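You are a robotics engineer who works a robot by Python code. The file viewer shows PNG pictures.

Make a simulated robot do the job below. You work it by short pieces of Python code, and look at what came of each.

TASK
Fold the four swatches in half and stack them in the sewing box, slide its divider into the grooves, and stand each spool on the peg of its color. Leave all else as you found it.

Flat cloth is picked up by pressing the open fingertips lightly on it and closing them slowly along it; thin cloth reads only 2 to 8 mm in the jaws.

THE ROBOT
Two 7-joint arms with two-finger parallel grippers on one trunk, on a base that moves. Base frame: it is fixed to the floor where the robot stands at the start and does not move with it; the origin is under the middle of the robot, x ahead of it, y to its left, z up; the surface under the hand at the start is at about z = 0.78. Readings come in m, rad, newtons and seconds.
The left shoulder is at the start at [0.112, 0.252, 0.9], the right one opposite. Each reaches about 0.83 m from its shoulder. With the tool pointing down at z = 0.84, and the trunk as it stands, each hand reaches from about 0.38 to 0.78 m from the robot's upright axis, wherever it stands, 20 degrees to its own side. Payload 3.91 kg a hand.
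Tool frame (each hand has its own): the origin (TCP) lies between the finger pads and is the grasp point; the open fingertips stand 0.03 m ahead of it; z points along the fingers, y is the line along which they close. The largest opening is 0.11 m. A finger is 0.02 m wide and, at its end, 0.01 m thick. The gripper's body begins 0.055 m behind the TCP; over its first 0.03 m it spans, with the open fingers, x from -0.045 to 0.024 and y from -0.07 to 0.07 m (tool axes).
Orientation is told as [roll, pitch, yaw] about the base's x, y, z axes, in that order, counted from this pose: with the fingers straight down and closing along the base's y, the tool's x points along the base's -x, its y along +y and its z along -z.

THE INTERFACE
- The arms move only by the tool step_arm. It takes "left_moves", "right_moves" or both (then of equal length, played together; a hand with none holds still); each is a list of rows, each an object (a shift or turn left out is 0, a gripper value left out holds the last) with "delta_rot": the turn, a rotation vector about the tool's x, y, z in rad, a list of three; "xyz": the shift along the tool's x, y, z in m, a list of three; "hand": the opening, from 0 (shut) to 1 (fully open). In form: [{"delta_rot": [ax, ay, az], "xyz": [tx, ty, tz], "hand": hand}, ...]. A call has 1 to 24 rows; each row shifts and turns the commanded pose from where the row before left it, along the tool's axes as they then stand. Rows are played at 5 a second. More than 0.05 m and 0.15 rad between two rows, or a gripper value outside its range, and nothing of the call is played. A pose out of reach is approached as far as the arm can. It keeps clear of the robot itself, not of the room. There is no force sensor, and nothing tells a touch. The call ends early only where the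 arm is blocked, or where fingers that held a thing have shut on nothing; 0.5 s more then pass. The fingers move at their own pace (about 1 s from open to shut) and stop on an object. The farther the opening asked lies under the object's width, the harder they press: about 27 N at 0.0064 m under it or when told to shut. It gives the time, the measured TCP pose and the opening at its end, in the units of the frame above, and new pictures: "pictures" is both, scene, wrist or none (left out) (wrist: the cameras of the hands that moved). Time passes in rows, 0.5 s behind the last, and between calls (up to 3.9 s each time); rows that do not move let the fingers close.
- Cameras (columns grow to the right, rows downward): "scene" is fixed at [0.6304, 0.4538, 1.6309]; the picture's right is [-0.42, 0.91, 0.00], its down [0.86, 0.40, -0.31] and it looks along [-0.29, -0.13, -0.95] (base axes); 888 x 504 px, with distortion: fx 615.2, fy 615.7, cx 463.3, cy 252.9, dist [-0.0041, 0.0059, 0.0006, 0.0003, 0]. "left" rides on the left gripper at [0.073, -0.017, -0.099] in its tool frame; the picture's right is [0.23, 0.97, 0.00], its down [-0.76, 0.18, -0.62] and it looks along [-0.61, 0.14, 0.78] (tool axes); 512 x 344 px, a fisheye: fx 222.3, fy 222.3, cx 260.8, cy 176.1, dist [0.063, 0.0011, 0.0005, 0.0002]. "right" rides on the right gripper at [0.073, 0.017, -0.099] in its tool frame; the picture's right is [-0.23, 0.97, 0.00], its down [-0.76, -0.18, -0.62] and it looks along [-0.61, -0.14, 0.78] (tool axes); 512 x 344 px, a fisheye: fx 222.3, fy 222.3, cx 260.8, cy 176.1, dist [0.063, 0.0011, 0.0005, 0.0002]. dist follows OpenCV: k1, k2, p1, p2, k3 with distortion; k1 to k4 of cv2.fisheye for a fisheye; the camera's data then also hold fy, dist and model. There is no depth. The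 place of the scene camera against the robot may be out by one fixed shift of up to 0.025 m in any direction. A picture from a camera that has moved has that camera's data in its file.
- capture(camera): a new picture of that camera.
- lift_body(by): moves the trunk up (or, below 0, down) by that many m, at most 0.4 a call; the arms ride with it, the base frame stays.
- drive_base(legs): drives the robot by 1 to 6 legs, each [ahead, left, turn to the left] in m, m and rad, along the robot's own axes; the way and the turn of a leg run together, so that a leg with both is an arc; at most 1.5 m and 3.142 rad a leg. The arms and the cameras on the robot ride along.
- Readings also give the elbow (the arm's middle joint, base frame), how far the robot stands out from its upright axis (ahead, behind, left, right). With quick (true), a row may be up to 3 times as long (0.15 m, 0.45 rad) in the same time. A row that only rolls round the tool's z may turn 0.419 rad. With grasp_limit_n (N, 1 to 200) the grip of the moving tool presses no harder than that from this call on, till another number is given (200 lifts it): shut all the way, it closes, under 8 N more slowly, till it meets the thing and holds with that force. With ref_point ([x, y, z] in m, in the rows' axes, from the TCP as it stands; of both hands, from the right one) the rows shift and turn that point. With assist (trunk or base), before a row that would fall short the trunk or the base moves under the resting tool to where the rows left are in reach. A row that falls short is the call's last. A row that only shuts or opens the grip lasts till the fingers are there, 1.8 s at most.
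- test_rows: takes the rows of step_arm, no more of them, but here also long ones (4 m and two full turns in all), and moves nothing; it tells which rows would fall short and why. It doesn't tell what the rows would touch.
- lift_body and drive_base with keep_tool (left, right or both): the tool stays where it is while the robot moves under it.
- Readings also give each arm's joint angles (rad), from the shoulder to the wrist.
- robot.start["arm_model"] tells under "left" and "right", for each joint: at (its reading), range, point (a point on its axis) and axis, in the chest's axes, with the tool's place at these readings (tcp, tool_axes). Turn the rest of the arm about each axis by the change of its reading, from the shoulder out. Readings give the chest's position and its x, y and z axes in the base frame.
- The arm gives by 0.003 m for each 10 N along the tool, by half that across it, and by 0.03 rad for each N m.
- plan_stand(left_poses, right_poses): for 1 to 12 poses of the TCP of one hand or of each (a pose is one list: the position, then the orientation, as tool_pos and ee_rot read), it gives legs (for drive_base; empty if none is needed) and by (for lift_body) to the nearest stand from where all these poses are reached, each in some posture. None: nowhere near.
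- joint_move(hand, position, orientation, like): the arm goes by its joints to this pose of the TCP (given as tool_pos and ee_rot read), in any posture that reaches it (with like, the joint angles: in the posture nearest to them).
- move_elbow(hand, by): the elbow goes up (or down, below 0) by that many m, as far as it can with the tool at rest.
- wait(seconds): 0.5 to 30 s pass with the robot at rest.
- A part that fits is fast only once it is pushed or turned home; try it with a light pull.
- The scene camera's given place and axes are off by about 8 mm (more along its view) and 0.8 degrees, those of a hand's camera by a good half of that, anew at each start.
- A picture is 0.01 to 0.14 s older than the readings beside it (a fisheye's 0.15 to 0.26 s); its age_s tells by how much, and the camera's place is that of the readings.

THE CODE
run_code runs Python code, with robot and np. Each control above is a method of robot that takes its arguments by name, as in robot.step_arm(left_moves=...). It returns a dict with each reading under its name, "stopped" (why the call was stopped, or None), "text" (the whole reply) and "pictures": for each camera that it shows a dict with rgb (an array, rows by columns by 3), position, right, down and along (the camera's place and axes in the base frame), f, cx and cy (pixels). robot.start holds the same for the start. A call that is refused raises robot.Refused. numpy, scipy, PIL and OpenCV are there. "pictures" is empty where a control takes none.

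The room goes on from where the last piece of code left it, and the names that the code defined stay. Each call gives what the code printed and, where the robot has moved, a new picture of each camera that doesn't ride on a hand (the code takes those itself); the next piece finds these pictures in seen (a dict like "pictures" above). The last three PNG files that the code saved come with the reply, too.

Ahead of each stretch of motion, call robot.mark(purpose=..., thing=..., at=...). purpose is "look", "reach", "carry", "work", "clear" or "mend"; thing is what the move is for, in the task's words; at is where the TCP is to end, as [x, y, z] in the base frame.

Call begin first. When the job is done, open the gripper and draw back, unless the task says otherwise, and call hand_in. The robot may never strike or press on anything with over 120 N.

Request:
begin()

```text
The code runs in /workdir/runs/start0.
clock: 0.0
left_tool_pos: [0.3761, 0.4405, 1.0439]
left_ee_rot: [-0.005, 0.0, 0.009]
left_finger_gap: 0.11
left_joint angles: [0.831, 2.126, 0.482, 1.709, 2.276, -1.997, 0.415]
left_elbow: [0.117, 0.5271, 1.0891]
right_tool_pos: [0.4224, 0.0744, 0.9988]
right_ee_rot: [0.005, -0.007, 0.003]
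right_finger_gap: 0.11
right_joint angles: [2.717, -0.072, -1.143, 1.37, 1.943, -2.005, 1.614]
right_elbow: [0.407, -0.2011, 1.0482]
trunk travel left (down, up): [-0.163, 0.352]
robot x, y, heading: [0.001, 0.0019, -0.002]
stands out: [0.49, 0.32, 0.6, 0.31]
chest position: [0.0969, 0.0, 0.9131]
chest axes: [[0.7524, 0.0, -0.6587], [0.0, 1.0, 0.0], [0.6587, 0.0, 0.7524]]
at 0 s; pictures: scene
```

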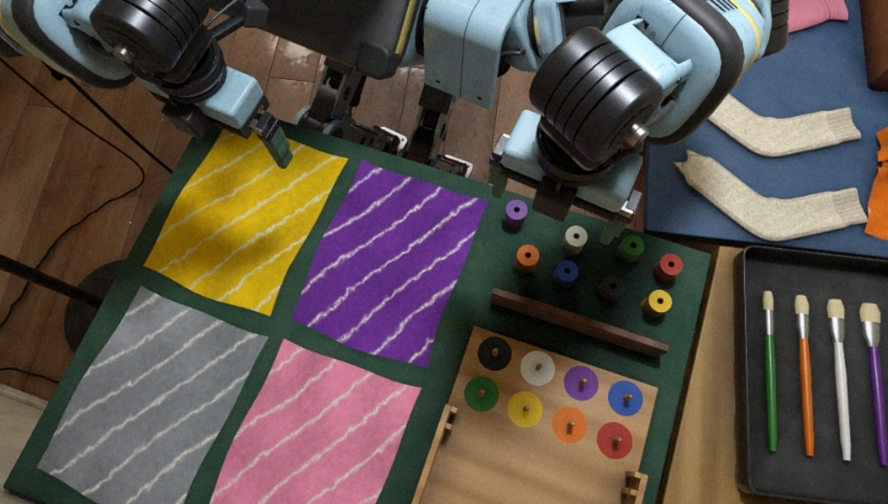

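```python
from PIL import Image
import cv2
print({k:(v if k not in('pictures',) else None) for k,v in robot.start.items()})
P={}
for c in ['scene','left','right']:
    r=robot.capture(camera=c)
    p=r['pictures'][c]
    P[c]=p
    print(c,{k:v for k,v in p.items() if k!='rgb'})
    Image.fromarray(p['rgb']).resize((p['rgb'].shape[1]*2,p['rgb'].shape[0]*2),Image.LANCZOS).save(c+'0.png')
print(r['text'])
print([a for a in dir(robot) if not a.startswith('_')])
```

```text
{'stopped': None, 'text': 'clock: 0.0\nleft_tool_pos: [0.3761, 0.4405, 1.0439]\nleft_ee_rot: [-0.005, 0.0, 0.009]\nleft_finger_gap: 0.11\nleft_joint angles: [0.831, 2.126, 0.482, 1.709, 2.276, -1.997, 0.415]\nleft_elbow: [0.117, 0.5271, 1.0891]\nright_tool_pos: [0.4224, 0.0744, 0.9988]\nright_ee_rot: [0.005, -0.007, 0.003]\nright_finger_gap: 0.11\nright_joint angles: [2.717, -0.072, -1.143, 1.37, 1.943, -2.005, 1.614]\nright_elbow: [0.407, -0.2011, 1.0482]\ntrunk travel left (down, up): [-0.163, 0.352]\nrobot x, y, heading: [0.001, 0.0019, -0.002]\nstands out: [0.49, 0.32, 0.6, 0.31]\nchest position: [0.0969, 0.0, 0.9131]\nchest axes: [[0.7524, 0.0, -0.6587], [0.0, 1.0, 0.0], [0.6587, 0.0, 0.7524]]', 'clock': 0.0, 'left_tool_pos': [0.3761, 0.4405, 1.0439], 'left_ee_rot': [-0.005, 0.0, 0.009], 'left_finger_gap': 0.11, 'left_joint angles': [0.831, 2.126, 0.482, 1.709, 2.276, -1.997, 0.415], 'left_elbow': [0.117, 0.5271, 1.0891], 'right_tool_pos': [0.4224, 0.0744, 0.9988], 'right_ee_rot': [0.005, -0.007, 0.003], 'right_finger_gap': 0.11, 'right_joint angles': [2.717, -0.072, -1.143, 1.37, 1.943, -2.005, 1.614], 'right_elbow': [0.407, -0.2011, 1.0482], 'trunk travel left (down, up)': [-0.163, 0.352], 'robot x, y, heading': [0.001, 0.0019, -0.002], 'stands out': [0.49, 0.32, 0.6, 0.31], 'chest position': [0.0969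, 0.0, 0.9131], 'chest axes': [[0.7524, 0.0, -0.6587], [0.0, 1.0, 0.0], [0.6587, 0.0, 0.7524]], 'pictures': None, 'arm_model': {'left': {'at': [0.83147, 2.12633, 0.48223, 1.70815, 2.27539, -1.99613, 0.41591], 'range': [[-1.15192, 2.96706], [-0.40143, 2.56563], [-2.56563, 2.56563], [0.03491, 2.51327], [-2.86234, 2.86234], [-2.00713, 2.00713], [-3.00197, 3.00197]], 'point': [[0.02, 0.182, 0.0], [0.02, 0.252, 0.0], [-0.0189, 0.3368, 0.0355], [-0.1005, 0.5274, 0.1459], [-0.0758, 0.5164, 0.245], [-0.0014, 0.4415, 0.4253], [0.0349, 0.4413, 0.3839]], 'axis': [[0.0, -1.0, 0.0], [0.6738, 0.0, 0.7389], [0.3897, -0.8496, -0.3554], [0.8687, 0.4673, -0.1646], [-0.3564, 0.3585, -0.8628], [-0.3005, -0.9184, -0.2575], [-0.6589, 0.0047, 0.7522]], 'slides': [False, False, False, False, False, False, False], 'tcp': [0.1238, 0.4406, 0.2823], 'tool_axes': [[-0.7522, -0.0091, -0.6588], [-0.0038, 0.9999, -0.0095], [0.6589, -0.0047, -0.7522]]}, 'right': {'at': [2.7173, -0.07138, -1.14389, 1.37078, 1.94255, -2.00521, 1.61443], 'range': [[-1.15192, 2.96706], [-0.40143, 2.56563], [-2.56563, 2.56563], [0.03491, 2.51327], [-2.86234, 2.86234], [-2.00713, 2.00713], [-3.00197, 3.00197]], 'point': [[0.02, -0.182, 0.0], [0.02, -0.252, 0.0], [0.061, -0.2449, 0.0908], [0.1445, -0.201, 0.3059], [0.1281, -0.1155, 0.3604], [0.0624, 0.0733, 0.4209], [0.099, 0.0736, 0.3798]], 'axis': [[0.0, -1.0, 0.0], [0.9113, 0.0, -0.4117], [0.4106, 0.0713, 0.909], [-0.8174, -0.413, 0.4016], [-0.3144, 0.904, 0.2898], [0.7467, 0.047, 0.6635], [0.6641, 0.005, -0.7476]], 'slides': [False, False, False, False, False, False, False], 'tcp': [0.1886, 0.0743, 0.2789], 'tool_axes': [[-0.7476, -0.0034, -0.6641], [-0.0059, 1.0, 0.0014], [0.6641, 0.005, -0.7476]]}}}
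scene {'position': array([0.6304, 0.4538, 1.6309]), 'right': array([-0.4181,  0.9084,  0.    ]), 'down': array([ 0.8625,  0.397 , -0.3139]), 'along': array([-0.2852, -0.1313, -0.9494]), 'f': 615.2, 'cx': 463.3, 'cy': 252.9, 'fy': 615.7, 'dist': array([-0.0041,  0.0059,  0.0006,  0.0003,  0.    ]), 'model': 'radial', 'age_s': 0.1}
left {'position': array([0.3037, 0.4224, 1.1433]), 'right': array([-0.2365,  0.9716, -0.0039]), 'down': array([0.7591, 0.1873, 0.6234]), 'along': array([ 0.6063,  0.1445, -0.7819]), 'f': 222.3, 'cx': 260.8, 'cy': 176.1, 'fy': 222.3, 'dist': array([0.063 , 0.0011, 0.0005, 0.0002]), 'model': 'fisheye', 'age_s': 0.162}
right {'position': array([0.3494, 0.0899, 1.0976]), 'right': array([0.2233, 0.9747, 0.0078]), 'down': array([ 0.7573, -0.1785,  0.6282]), 'along': array([ 0.6138, -0.1344, -0.778 ]), 'f': 222.3, 'cx': 260.8, 'cy': 176.1, 'fy': 222.3, 'dist': array([0.063 , 0.0011, 0.0005, 0.0002]), 'model': 'fisheye', 'age_s': 0.22}
taken
['Refused', 'start']
at 0 s; pictures: scene0.png, left0.png, right0.png
```

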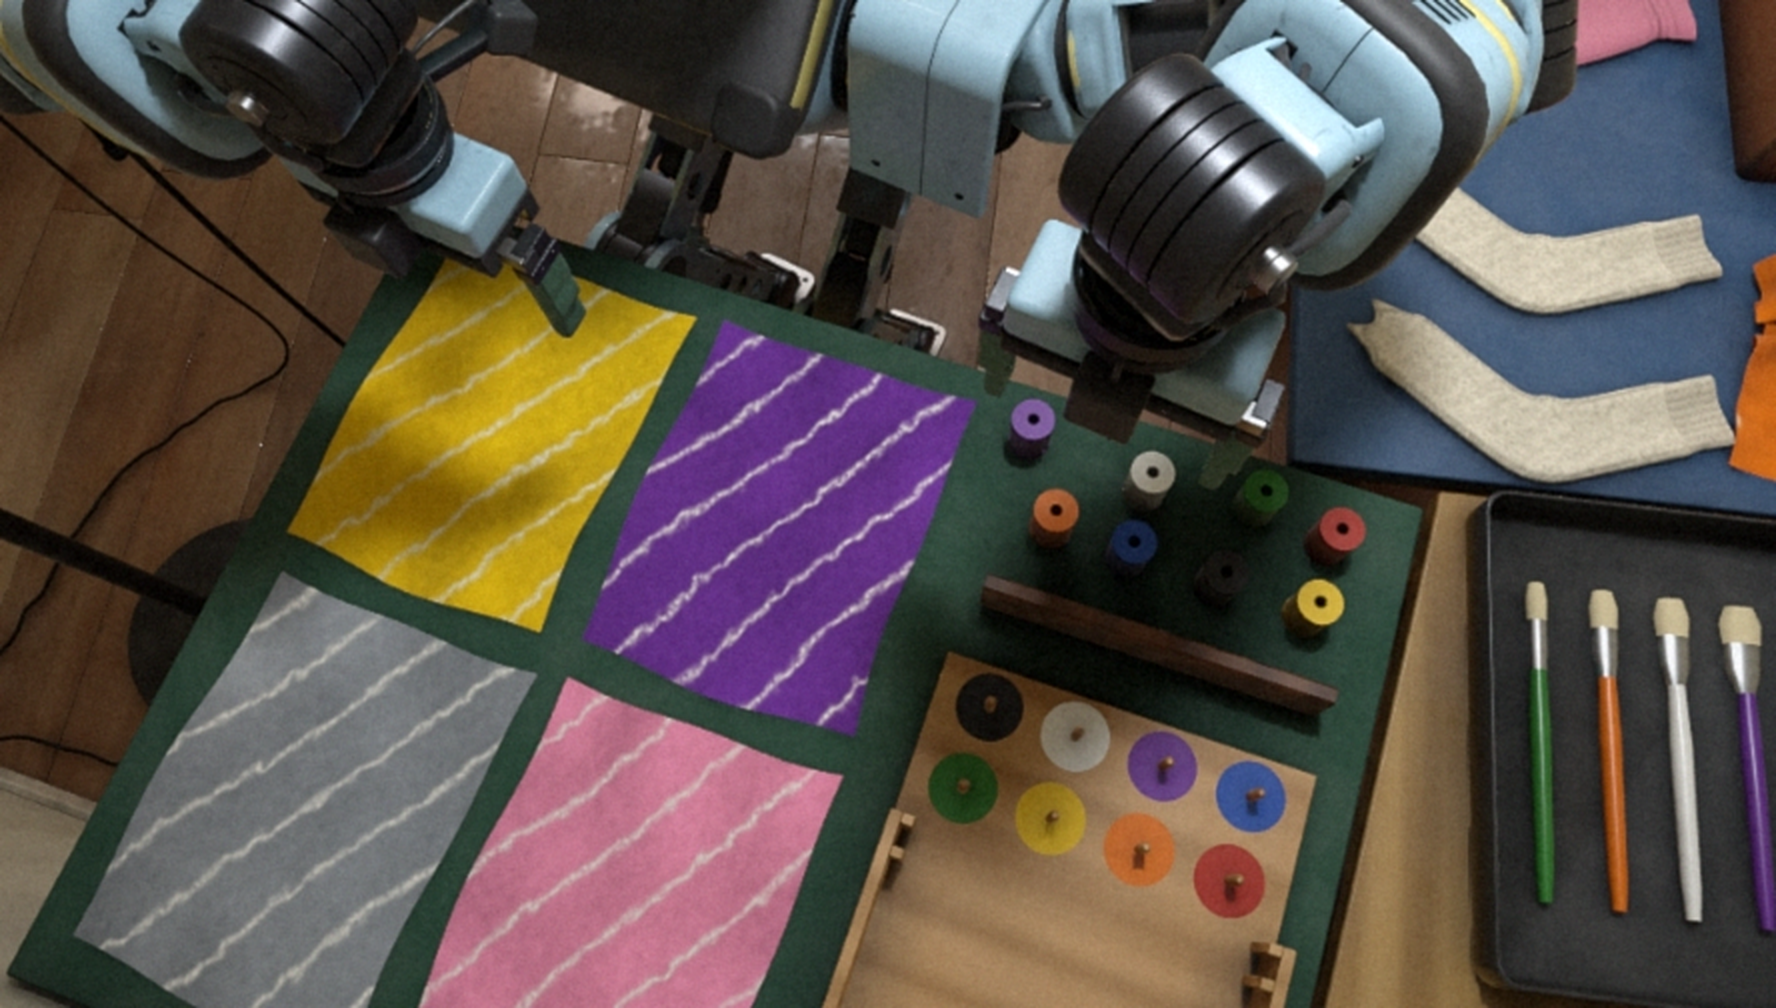

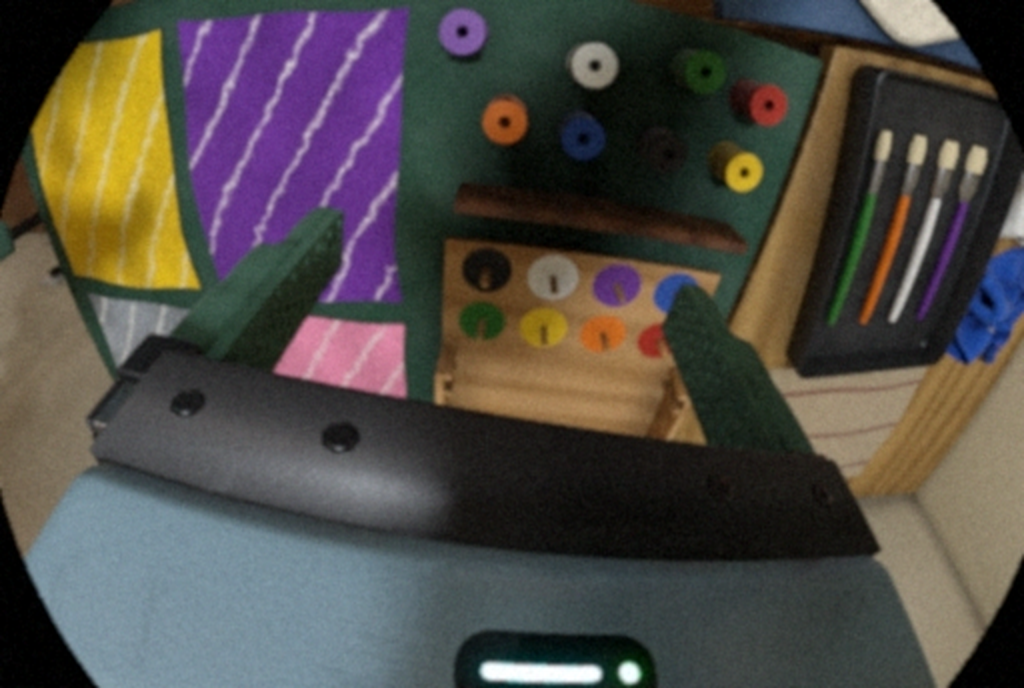

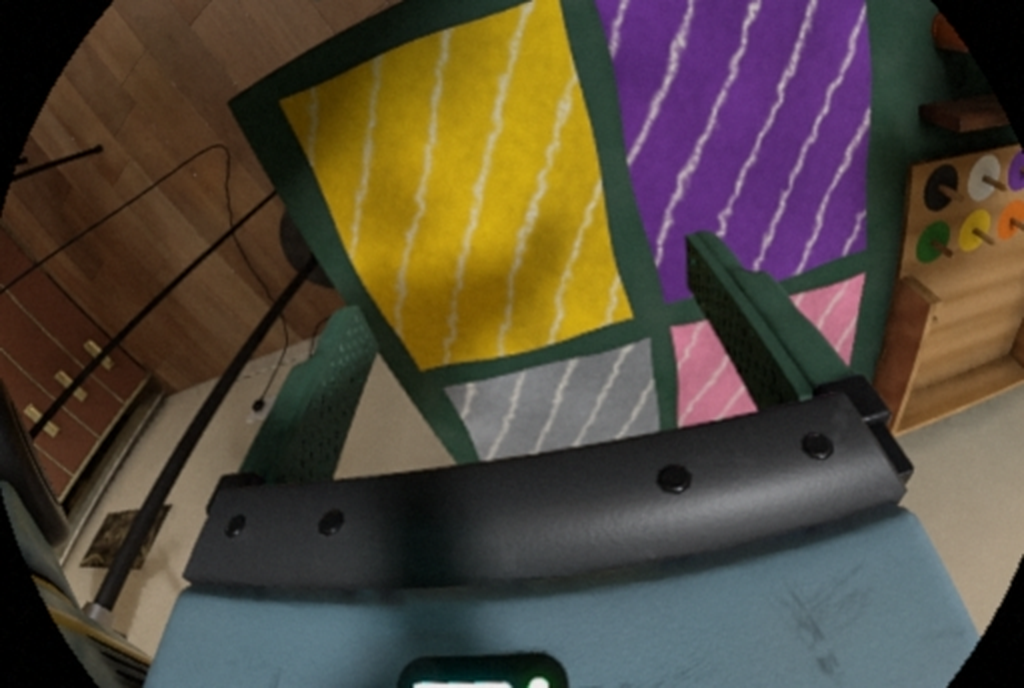

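```python
from scipy.spatial.transform import Rotation as Rot
from PIL import ImageDraw
def camR(p):
    M=np.stack([p['right'],p['down'],p['along']],1)
    U,_,Vt=np.linalg.svd(M); return U@Vt
def KK(p): return np.array([[p['f'],0,p['cx']],[0,p.get('fy',p['f']),p['cy']],[0,0,1.]])
def proj(p,X):
    X=np.atleast_2d(np.array(X,float))
    c=(X-p['position'])@camR(p)
    d=np.array(p['dist'],float)
    if p['model']=='fisheye':
        r=np.hypot(c[:,0],c[:,1]); th=np.arctan2(r,c[:,2])
        td=th*(1+d[0]*th**2+d[1]*th**4+d[2]*th**6+d[3]*th**8)
        s=td/np.maximum(r,1e-9)
        x=c[:,0]*s;y=c[:,1]*s
    else:
        a=c[:,0]/c[:,2];b=c[:,1]/c[:,2];r2=a*a+b*b
        k=1+d[0]*r2+d[1]*r2**2+d[4]*r2**3
        x=a*k+2*d[2]*a*b+d[3]*(r2+2*a*a); y=b*k+d[2]*(r2+2*b*b)+2*d[3]*a*b
    return np.stack([x*p['f']+p['cx'],y*p['fy']+p['cy']],1)
def ray(p,uv):
    uv=np.atleast_2d(np.array(uv,float)); d=np.array(p['dist'],float)
    if p['model']=='fisheye':
        x=(uv[:,0]-p['cx'])/p['f'];y=(uv[:,1]-p['cy'])/p['fy']
        td=np.hypot(x,y);th=td.copy()
        for i in range(20): th=td/(1+d[0]*th**2+d[1]*th**4+d[2]*th**6+d[3]*th**8)
        s=np.sin(th)/np.maximum(td,1e-9)
        c=np.stack([x*s,y*s,np.cos(th)],1)
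    else:
        n=cv2.undistortPoints(uv.reshape(-1,1,2),KK(p),d).reshape(-1,2)
        c=np.c_[n,np.ones(len(n))]; c/=np.linalg.norm(c,axis=1)[:,None]
    return c@camR(p).T
def onz(p,uv,z):
    d=ray(p,uv); t=(z-p['position'][2])/d[:,2]
    return p['position']+d*t[:,None]
def tri(obs):
    A=np.zeros((3,3));b=np.zeros(3)
    for p,uv in obs:
        d=ray(p,uv)[0];M=np.eye(3)-np.outer(d,d);A+=M;b+=M@p['position']
    X=np.linalg.solve(A,b)
    return X,[np.round(proj(p,X)[0]-np.array(uv),1) for p,uv in obs]
def topview(p,z,xr,yr,res=0.001,grid=0.05,name=None):
    # picture: right=+y, down=+x (as the cameras see it)
    xs=np.arange(xr[0],xr[1],res);ys=np.arange(yr[0],yr[1],res)
    Y,X=np.meshgrid(ys,xs)
    uv=proj(p,np.c_[X.ravel(),Y.ravel(),np.full(X.size,z)]).astype(np.float32)
    im=cv2.remap(p['rgb'],uv[:,0].reshape(X.shape),uv[:,1].reshape(X.shape),cv2.INTER_CUBIC)
    if name:
        I=Image.fromarray(im);D=ImageDraw.Draw(I,'RGBA')
        if grid:
            for g in np.arange(np.ceil(xr[0]/grid)*grid,xr[1],grid):
                v=(g-xr[0])/res;D.line([0,v,im.shape[1],v],fill=(0,255,255,70));D.text((2,v),'%.2f'%g,fill=(255,255,255,255))
            for g in np.arange(np.ceil(yr[0]/grid)*grid,yr[1],grid):
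                u=(g-yr[0])/res;D.line([u,0,u,im.shape[0]],fill=(0,255,255,70));D.text((u+2,2),'%.2f'%g,fill=(255,255,255,255))
        I.save(name)
    return im
def crop(p,box,s,name,gamma=1.0):
    im=p['rgb'] if isinstance(p,dict) else p
    im=(255*(im/255.)**gamma).astype(np.uint8)
    I=Image.fromarray(im).crop(box);I=I.resize((I.width*s,I.height*s),Image.BICUBIC)
    D=ImageDraw.Draw(I,'RGBA')
    st=10 if s>=5 else 20
    for u in range(int(np.ceil(box[0]/st)*st),box[2],st):
        x=(u-box[0]+.5)*s;D.line([x,0,x,6],fill=(255,255,0,255));D.text((x+2,6),str(u),fill=(255,255,0,255))
    for v in range(int(np.ceil(box[1]/st)*st),box[3],st):
        y=(v-box[1]+.5)*s;D.line([0,y,6,y],fill=(255,255,0,255));D.text((8,y-5),str(v),fill=(255,255,0,255))
    I.save(name)
a=robot.capture(camera='scene')['pictures']['scene']
print(np.abs(a['rgb'].astype(int)-P['scene']['rgb']).mean())
topview(P['scene'],0.78,(0.15,0.85),(-0.15,0.75),0.0007,name='t_s.png')
topview(P['left'],0.78,(0.15,0.85),(-0.15,0.75),0.0007,name='t_l.png')
topview(P['right'],0.78,(0.15,0.85),(-0.15,0.75),0.0007,name='t_r.png')
```

```text
2.522899387482721
at 0 s; pictures: t_s.png, t_l.png, t_r.png
```

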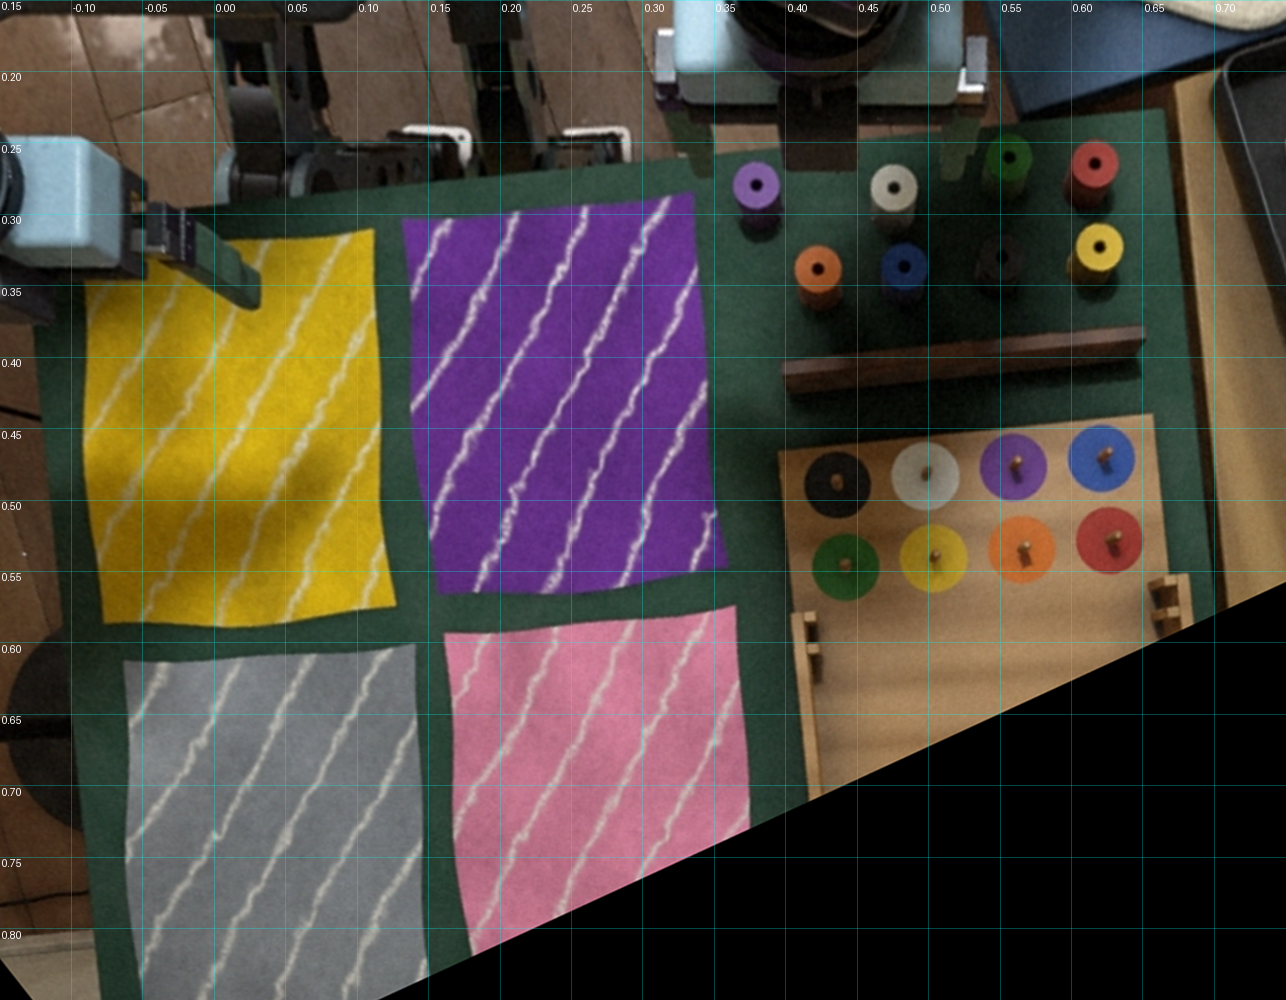

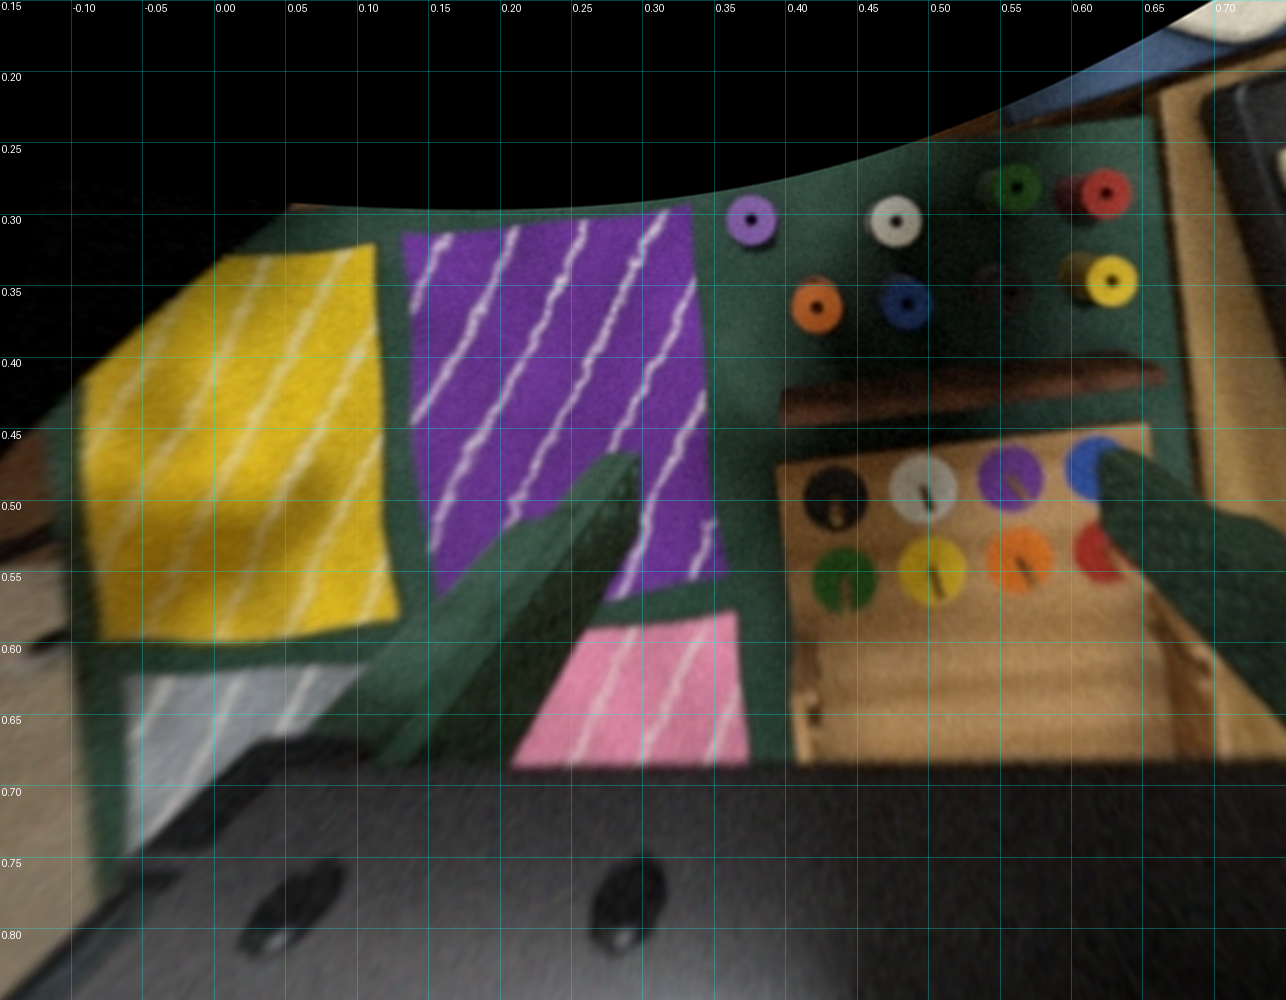

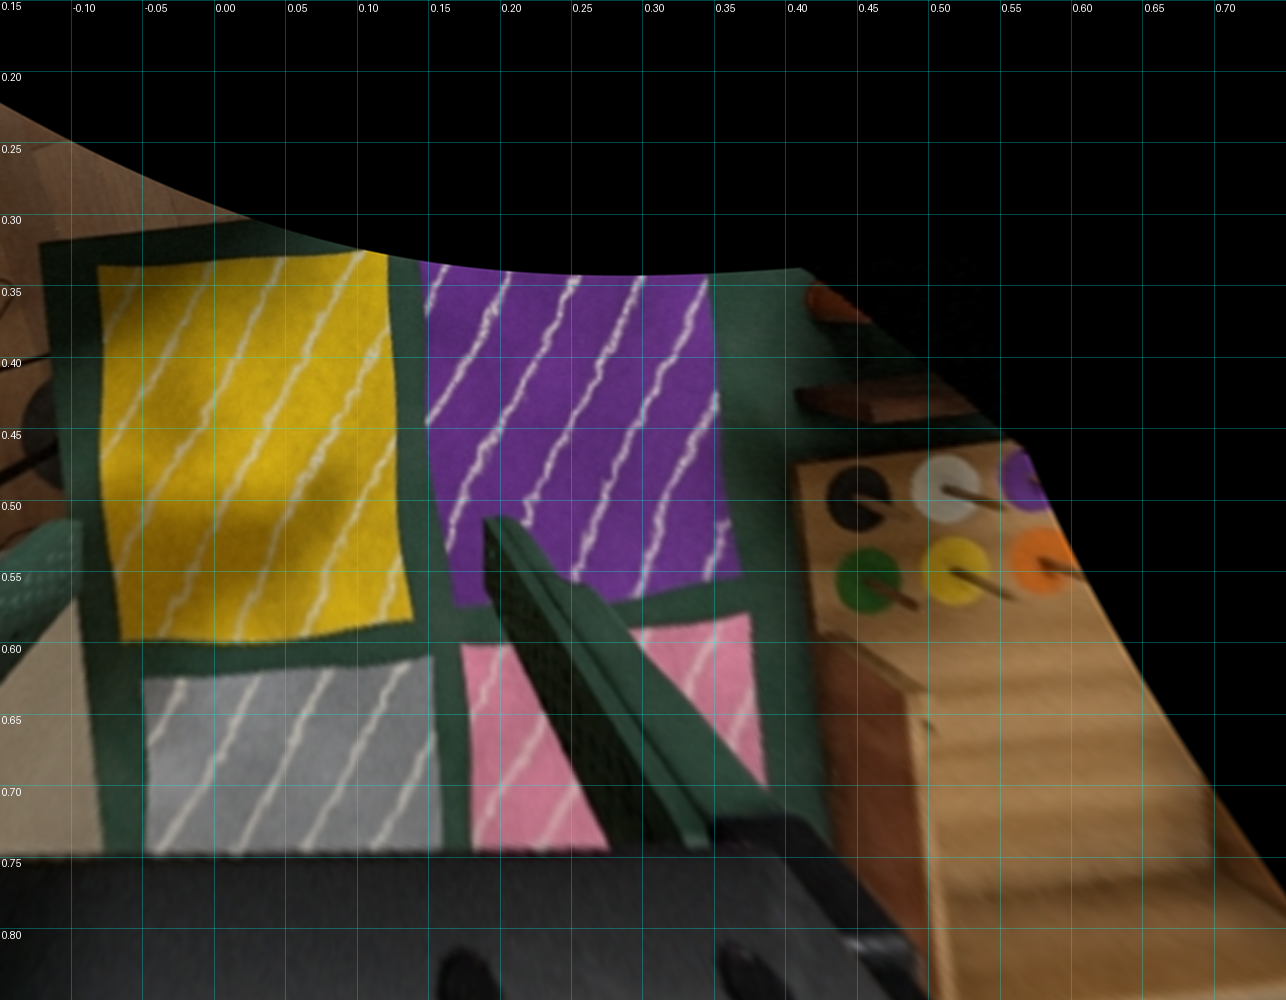

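```python
def avg(c,n=8):
    ims=[]
    for i in range(n):
        p=robot.capture(camera=c)['pictures'][c]; ims.append(p['rgb'].astype(float))
    p=dict(p); p['rgb']=np.clip(np.mean(ims,0)+.5,0,255).astype(np.uint8); return p
S0=avg('scene');L0=avg('left');R0=avg('right')
crop(S0,(400,180,720,504),4,'a.png',0.7)
crop(L0,(200,0,420,230),5,'b.png',0.7)
crop(R0,(410,0,512,230),5,'c.png',0.7)
```

```text
at 0 s; pictures: a.png, b.png, c.png
```

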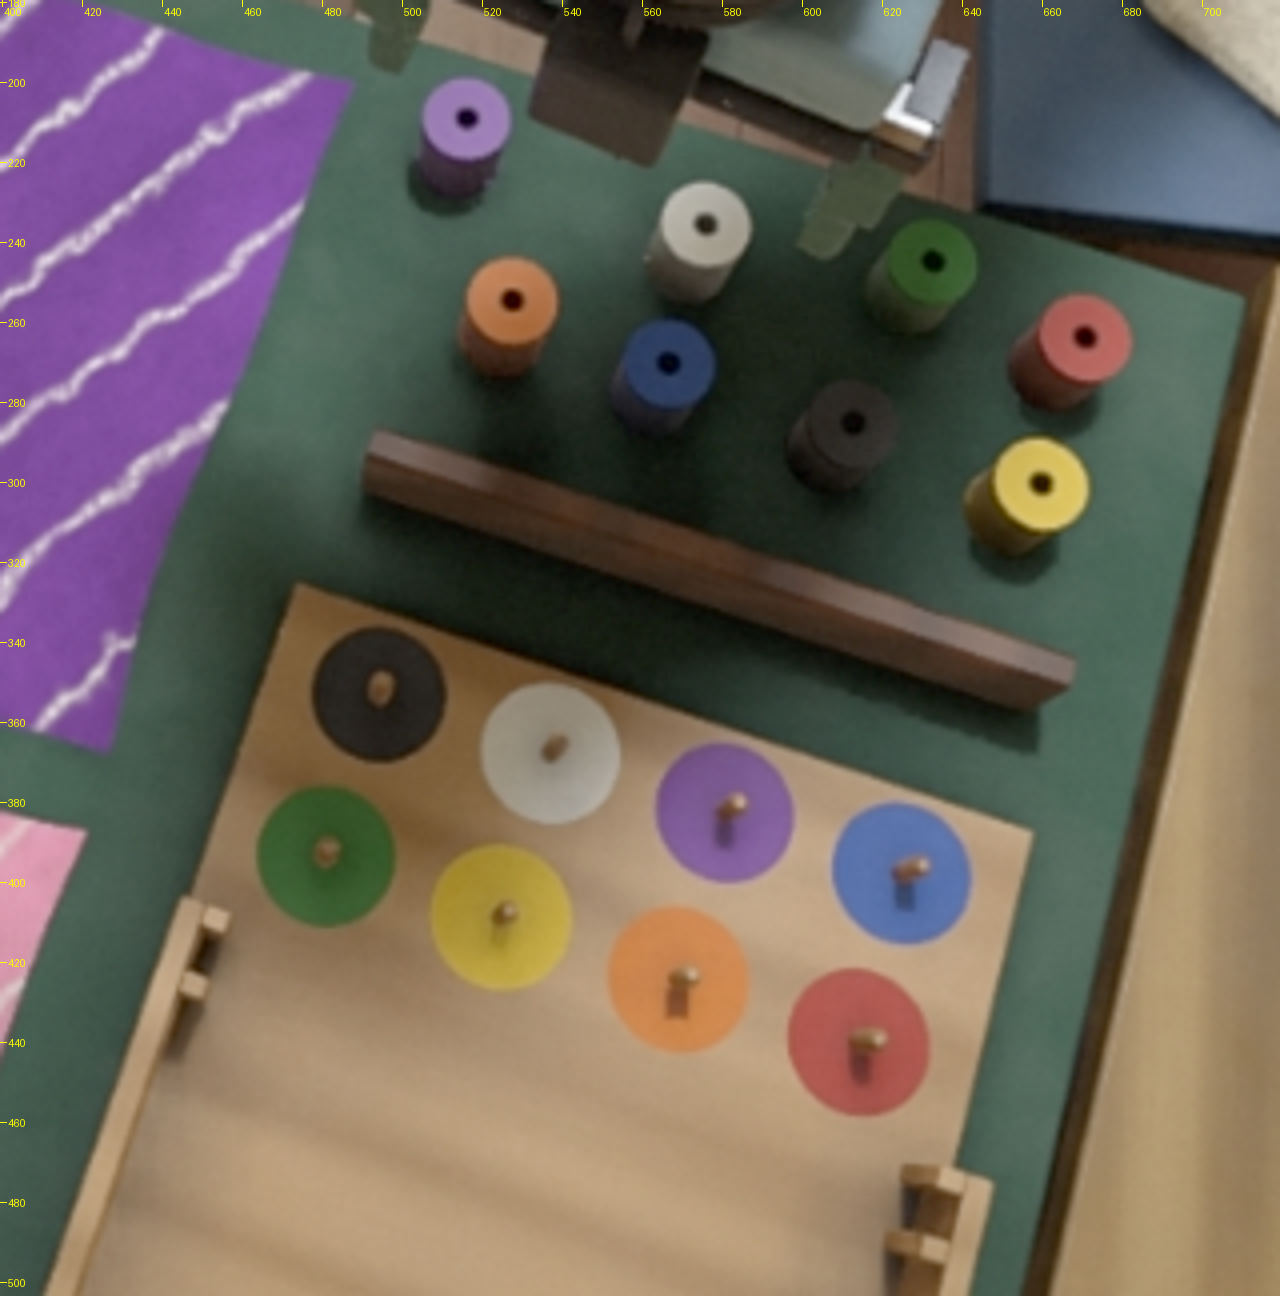

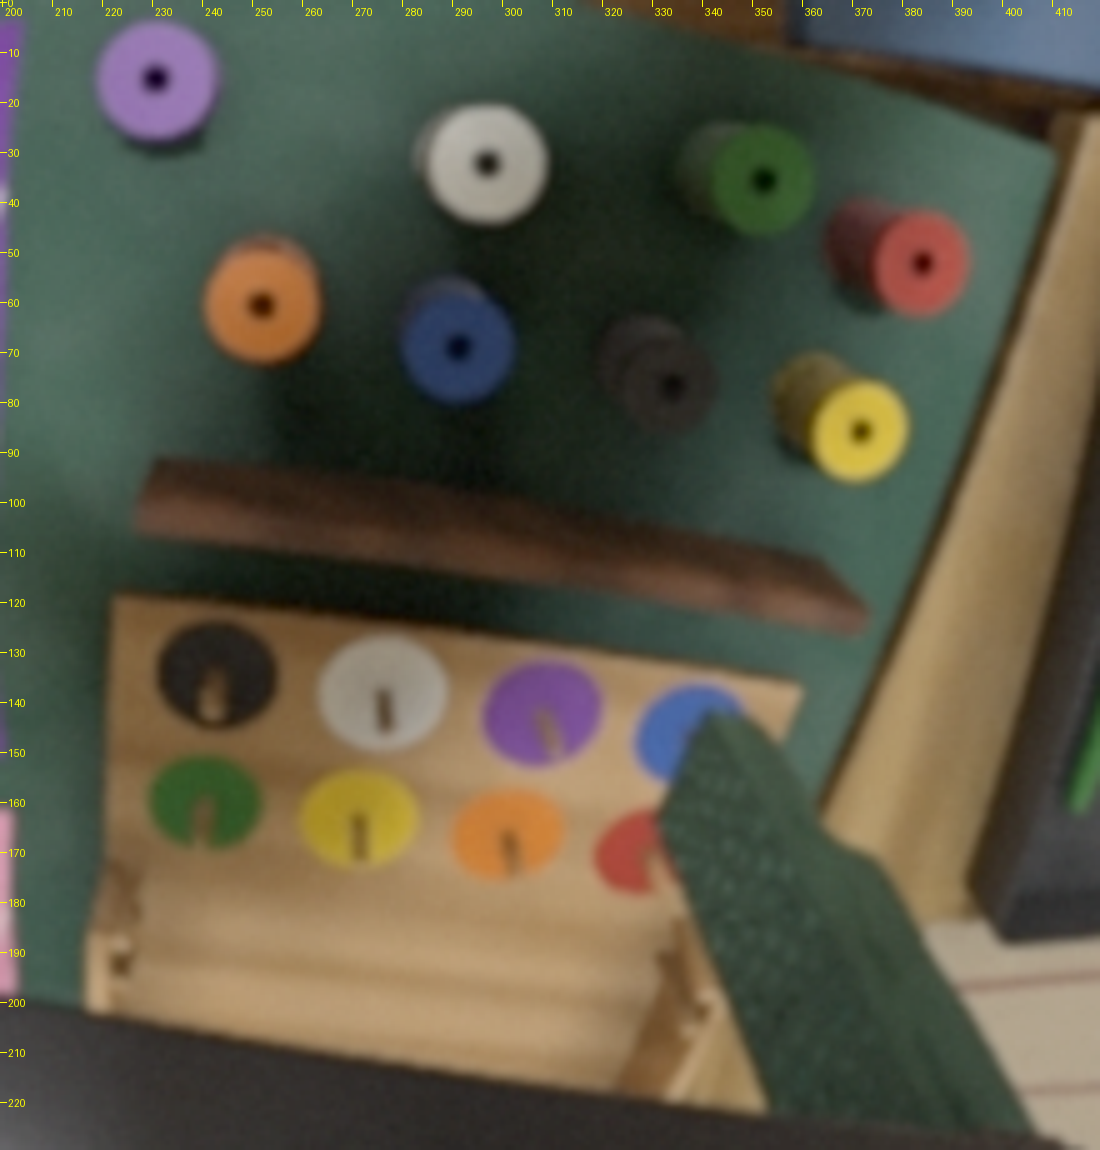

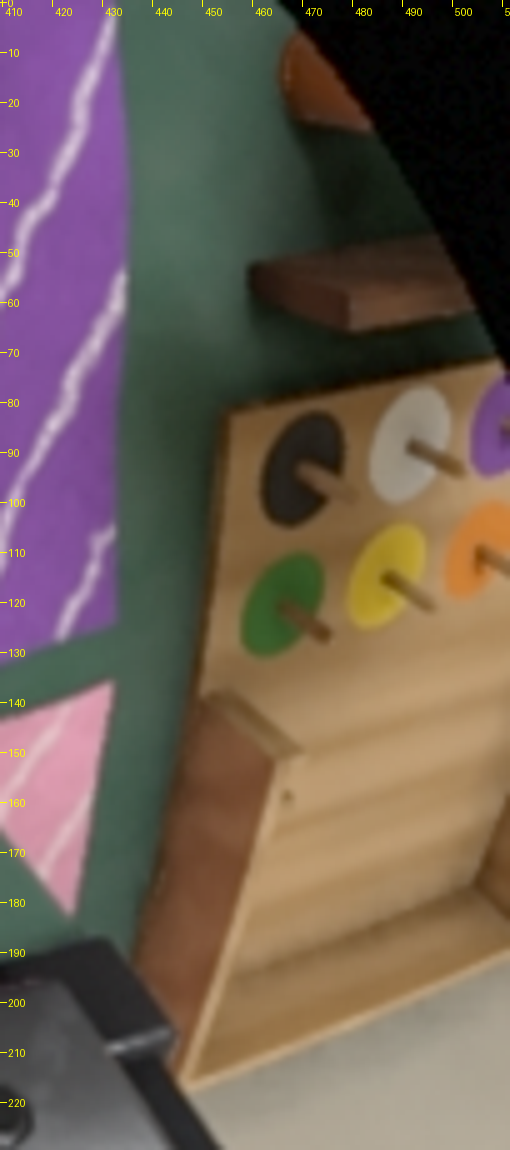

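```python
def patch(p,c,half,res=0.0005):
    im=topview(p,c[2],(c[0]-half,c[0]+half-1e-9),(c[1]-half,c[1]+half-1e-9),res).astype(np.float32)
    return im
def match(pa,pb,c,half=0.02,search=0.022,res=0.0005,cb=None):
    cb=np.array(c if cb is None else cb,float)
    A=patch(pa,c,half,res);B=patch(pb,cb,half+search,res)
    A=cv2.GaussianBlur(A,(0,0),2);B=cv2.GaussianBlur(B,(0,0),2)
    m=cv2.matchTemplate(B,A,cv2.TM_CCOEFF_NORMED)
    _,v,_,l=cv2.minMaxLoc(m)
    X=np.array([cb[0]-search+l[1]*res,cb[1]-search+l[0]*res,cb[2]])
    return proj(pb,X)[0],v,X
feat={'y_nl':(0.311,0.111),'y_fr':(0.587,-0.077),'y_fl':(0.574,0.127),'p_nr':(0.303,0.132),'p_nl':(0.285,0.335),'p_fr':(0.566,0.158),'p_fl':(0.548,0.360),
'g_nr':(0.613,-0.062),'g_nl':(0.601,0.141),'k_nr':(0.593,0.162),'k_nl':(0.574,0.365),
's1':(0.42,0.03),'s2':(0.45,0.075),'s3':(0.385,0.111),'s4':(0.50,0.21),'s5':(0.436,0.138),'s6':(0.42,0.345),'s7':(0.51,0.35),'s8':(0.46,-0.09),'s9':(0.655,0.14),'s10':(0.58,0.29),'s11':(0.585,0.005),'s12':(0.295,0.26),
'tab_nl':(0.227,0.665),'b_nr':(0.466,0.396),'b_nl':(0.44,0.657),
'd_black':(0.489,0.436),'d_white':(0.483,0.498),'d_purple':(0.477,0.559),'d_green':(0.546,0.442),'d_yellow':(0.540,0.503),'d_orange':(0.534,0.565)}
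OBS={}
for k,(x,y) in feat.items():
    c=np.array([x,y,0.78]);OBS[k]={'S0':proj(S0,c)[0]}
    s=k
    for n,p,off in(('L0',L0,(0.009,-0.001,0)),('R0',R0,(0.01,0.012,0))):
        uv,v,X=match(S0,p,c,half=0.026 if k[0]=='d' else 0.018,search=0.012,cb=c+off)
        s+=' | %s %.2f %s'%(n,v,np.round((X-c)[:2]*1000,1))
        if v>0.88: OBS[k][n]=uv
    print(s)
```

```text
y_nl | L0 0.99 [10.5  0.5] | R0 0.88 [15.   9.5]
y_fr | L0 0.97 [13. -1.] | R0 0.99 [13.  12.5]
y_fl | L0 0.97 [9. 2.] | R0 1.00 [ 9.5 12. ]
p_nr | L0 0.98 [11.5  0. ] | R0 0.50 [22.   9.5]
p_nl | L0 0.78 [11.  -2.5] | R0 0.00 [-2.  0.]
p_fr | L0 0.92 [-2.5 -3. ] | R0 0.99 [ 9.  11.5]
p_fl | L0 0.98 [7. 0.] | R0 0.99 [7.  9.5]
g_nr | L0 0.98 [ 9.5 -0.5] | R0 0.99 [11.5 13. ]
g_nl | L0 0.23 [  4.5 -13. ] | R0 0.99 [ 9.  12.5]
k_nr | L0 0.19 [ -3. -13.] | R0 0.99 [ 8.5 12. ]
k_nl | L0 0.99 [4.  0.5] | R0 0.99 [ 5. 10.]
s1 | L0 0.95 [10.  1.] | R0 1.00 [11. 11.]
s2 | L0 0.96 [9.5 1.5] | R0 1.00 [10.5 11. ]
s3 | L0 0.99 [9.5 1. ] | R0 1.00 [10.5 10.5]
s4 | L0 0.72 [-3.  5.] | R0 0.74 [-2.  14.5]
s5 | L0 0.98 [9.5 0.5] | R0 1.00 [10.  10.5]
s6 | L0 0.99 [ 7. -1.] | R0 0.99 [7.5 8. ]
s7 | L0 0.98 [ 6.  -0.5] | R0 0.98 [6.5 9. ]
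s8 | L0 0.97 [13.5 -0.5] | R0 1.00 [12.5 12. ]
s9 | L0 0.44 [-2. 11.] | R0 0.99 [ 9. 13.]
s10 | L0 0.97 [5.5 1. ] | R0 0.97 [ 5. 24.]
s11 | L0 0.97 [11.5  1. ] | R0 0.99 [11.5 12.5]
s12 | L0 0.86 [ 9.5 -1. ] | R0 0.00 [-2.  0.]
tab_nl | L0 0.98 [  6. -10.] | R0 0.00 [-2.  0.]
b_nr | L0 0.97 [ 9.5 -1.5] | R0 0.97 [ 9. 13.]
b_nl | L0 0.97 [ 6.  -2.5] | R0 0.00 [-2.  0.]
d_black | L0 0.90 [10. -1.] | R0 0.89 [10. 15.]
d_white | L0 0.89 [ 9.  -1.5] | R0 0.76 [ 8. 13.]
d_purple | L0 0.92 [ 8. -2.] | R0 0.12 [16.5  0. ]
d_green | L0 0.93 [10. -1.] | R0 0.92 [10. 16.]
d_yellow | L0 0.91 [ 9. -1.] | R0 0.76 [ 8.5 15. ]
d_orange | L0 0.92 [ 7.5 -1. ] | R0 0.31 [ 8. 12.]
at 0 s; pictures: none, as the robot has not moved
```

```python
from scipy.optimize import least_squares
for k,n in [('p_fr','L0'),('s10','R0'),('y_nl','R0')]: OBS[k].pop(n,None)
sp_s={'purple':(516.25,209.0),'white':(576.0,235.5),'green':(632.75,244.75),'red':(670.75,263.75),'orange':(527.5,254.5),'blue':(566.75,270.0),'black':(612.75,285.25),'yellow':(659.75,300.25)}
sp_l={'purple':(230.7,15.1),'white':(296.9,32.1),'green':(352.3,35.5),'red':(384.1,52.1),'orange':(251.9,60.5),'blue':(291.3,68.9),'black':(334.1,76.5),'yellow':(371.7,85.7)}
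for c in sp_s: OBS['sp_'+c]={'S0':np.array(sp_s[c]),'L0':np.array(sp_l[c])}
PIC={'S0':S0,'L0':L0,'R0':R0}
def adj(p,v):
    q=dict(p);R=camR(p);q['position']=p['position']+R@v[:3];R2=R@Rot.from_rotvec(v[3:6]).as_matrix()
    q['right'],q['down'],q['along']=R2.T;return q
keys=[k for k in OBS if len(OBS[k])>1]
def grp(k): return 2 if k.startswith('sp_') else 1 if k[:2] in('d_','b_') else 0
def unpack(v):
    cams={n:adj(PIC[n],v[6*i:6*i+6]) for i,n in enumerate(['S0','L0','R0'])}
    zs=v[18:21];X={k:np.r_[v[21+2*i:23+2*i],zs[grp(k)]] for i,k in enumerate(keys)}
    return cams,zs,X
def res(v):
    cams,zs,X=unpack(v);r=[]
    for k in keys:
        for n,uv in OBS[k].items(): r+=list((proj(cams[n],X[k])[0]-uv)/0.4)
    r+=list(v[0:3]/0.015)+list(v[3:6]/0.009)+list(v[6:9]/0.004)+list(v[9:12]/0.006)+list(v[12:15]/0.004)+list(v[15:18]/0.006)
    r+=[(zs[0]-0.78)/0.01]
    return np.array(r)
v0=np.r_[np.zeros(18),0.78,0.785,0.82,np.concatenate([onz(S0,OBS[k]['S0'],0.78)[0][:2] for k in keys])]
s=least_squares(res,v0,loss='soft_l1');cams,zs,X=unpack(s.x)
print(np.round(s.x[:18].reshape(3,6),4),zs,np.sqrt(np.mean(s.fun**2)))
cov=np.linalg.inv(s.jac.T@s.jac);print(np.sqrt(np.diag(cov))[:23].round(4))
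for k in keys: print(k,X[k].round(4))
CAL={'scene':s.x[0:6].copy(),'left':s.x[6:12].copy(),'right':s.x[12:18].copy()}
topview(cams['S0'],zs[0],(-0.3,0.95),(-0.35,1.05),0.0012,grid=0.1,name='t_s.png')
```

```text
[[ 0.0034  0.0027  0.0139 -0.0029 -0.0027 -0.0089]
 [ 0.0013  0.0021  0.0001  0.0042  0.0061  0.0056]
 [-0.0022 -0.001   0.0003  0.0049  0.0012  0.0038]] [0.78355764 0.78997596 0.82294942] 0.41095728140200366
[0.0048 0.0052 0.0096 0.0044 0.0045 0.0049 0.0038 0.0034 0.0029 0.0034
 0.0039 0.0042 0.0043 0.0033 0.0029 0.0041 0.004  0.0043 0.0057 0.0056
 0.0053 0.0033 0.0041]
y_nl [0.3203 0.1194 0.7836]
y_fr [ 0.592  -0.0625  0.7836]
y_fl [0.5774 0.1372 0.7836]
p_nr [0.3128 0.1398 0.7836]
p_fr [0.5692 0.1672 0.7836]
p_fl [0.5502 0.3648 0.7836]
g_nr [ 0.6167 -0.0477  0.7836]
g_nl [0.6035 0.1511 0.7836]
k_nr [0.5955 0.1715 0.7836]
k_nl [0.5747 0.3701 0.7836]
s1 [0.4273 0.041  0.7836]
s2 [0.4564 0.0853 0.7836]
s3 [0.3925 0.1202 0.7836]
s5 [0.4423 0.1467 0.7836]
s6 [0.4247 0.349  0.7836]
s7 [0.5126 0.3546 0.7836]
s8 [ 0.4679 -0.076   0.7836]
s9 [0.6564 0.1505 0.7836]
s10 [0.5815 0.2966 0.7836]
s11 [0.5893 0.0178 0.7836]
tab_nl [0.2326 0.6599 0.7836]
b_nr [0.47   0.3994 0.79  ]
b_nl [0.4425 0.6531 0.79  ]
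d_black [0.4926 0.4387 0.79  ]
d_white [0.4861 0.4988 0.79  ]
d_purple [0.4796 0.558  0.79  ]
d_green [0.5477 0.4449 0.79  ]
d_yellow [0.5413 0.5042 0.79  ]
d_orange [0.5348 0.5645 0.79  ]
sp_purple [0.3026 0.3847 0.8229]
sp_white [0.3037 0.4745 0.8229]
sp_green [0.283  0.5495 0.8229]
sp_red [0.2866 0.6054 0.8229]
sp_orange [0.3571 0.4253 0.8229]
sp_blue [0.3549 0.4817 0.8229]
sp_black [0.3478 0.5453 0.8229]
sp_yellow [0.3408 0.6089 0.8229]
at 0 s; pictures: t_s.png
```

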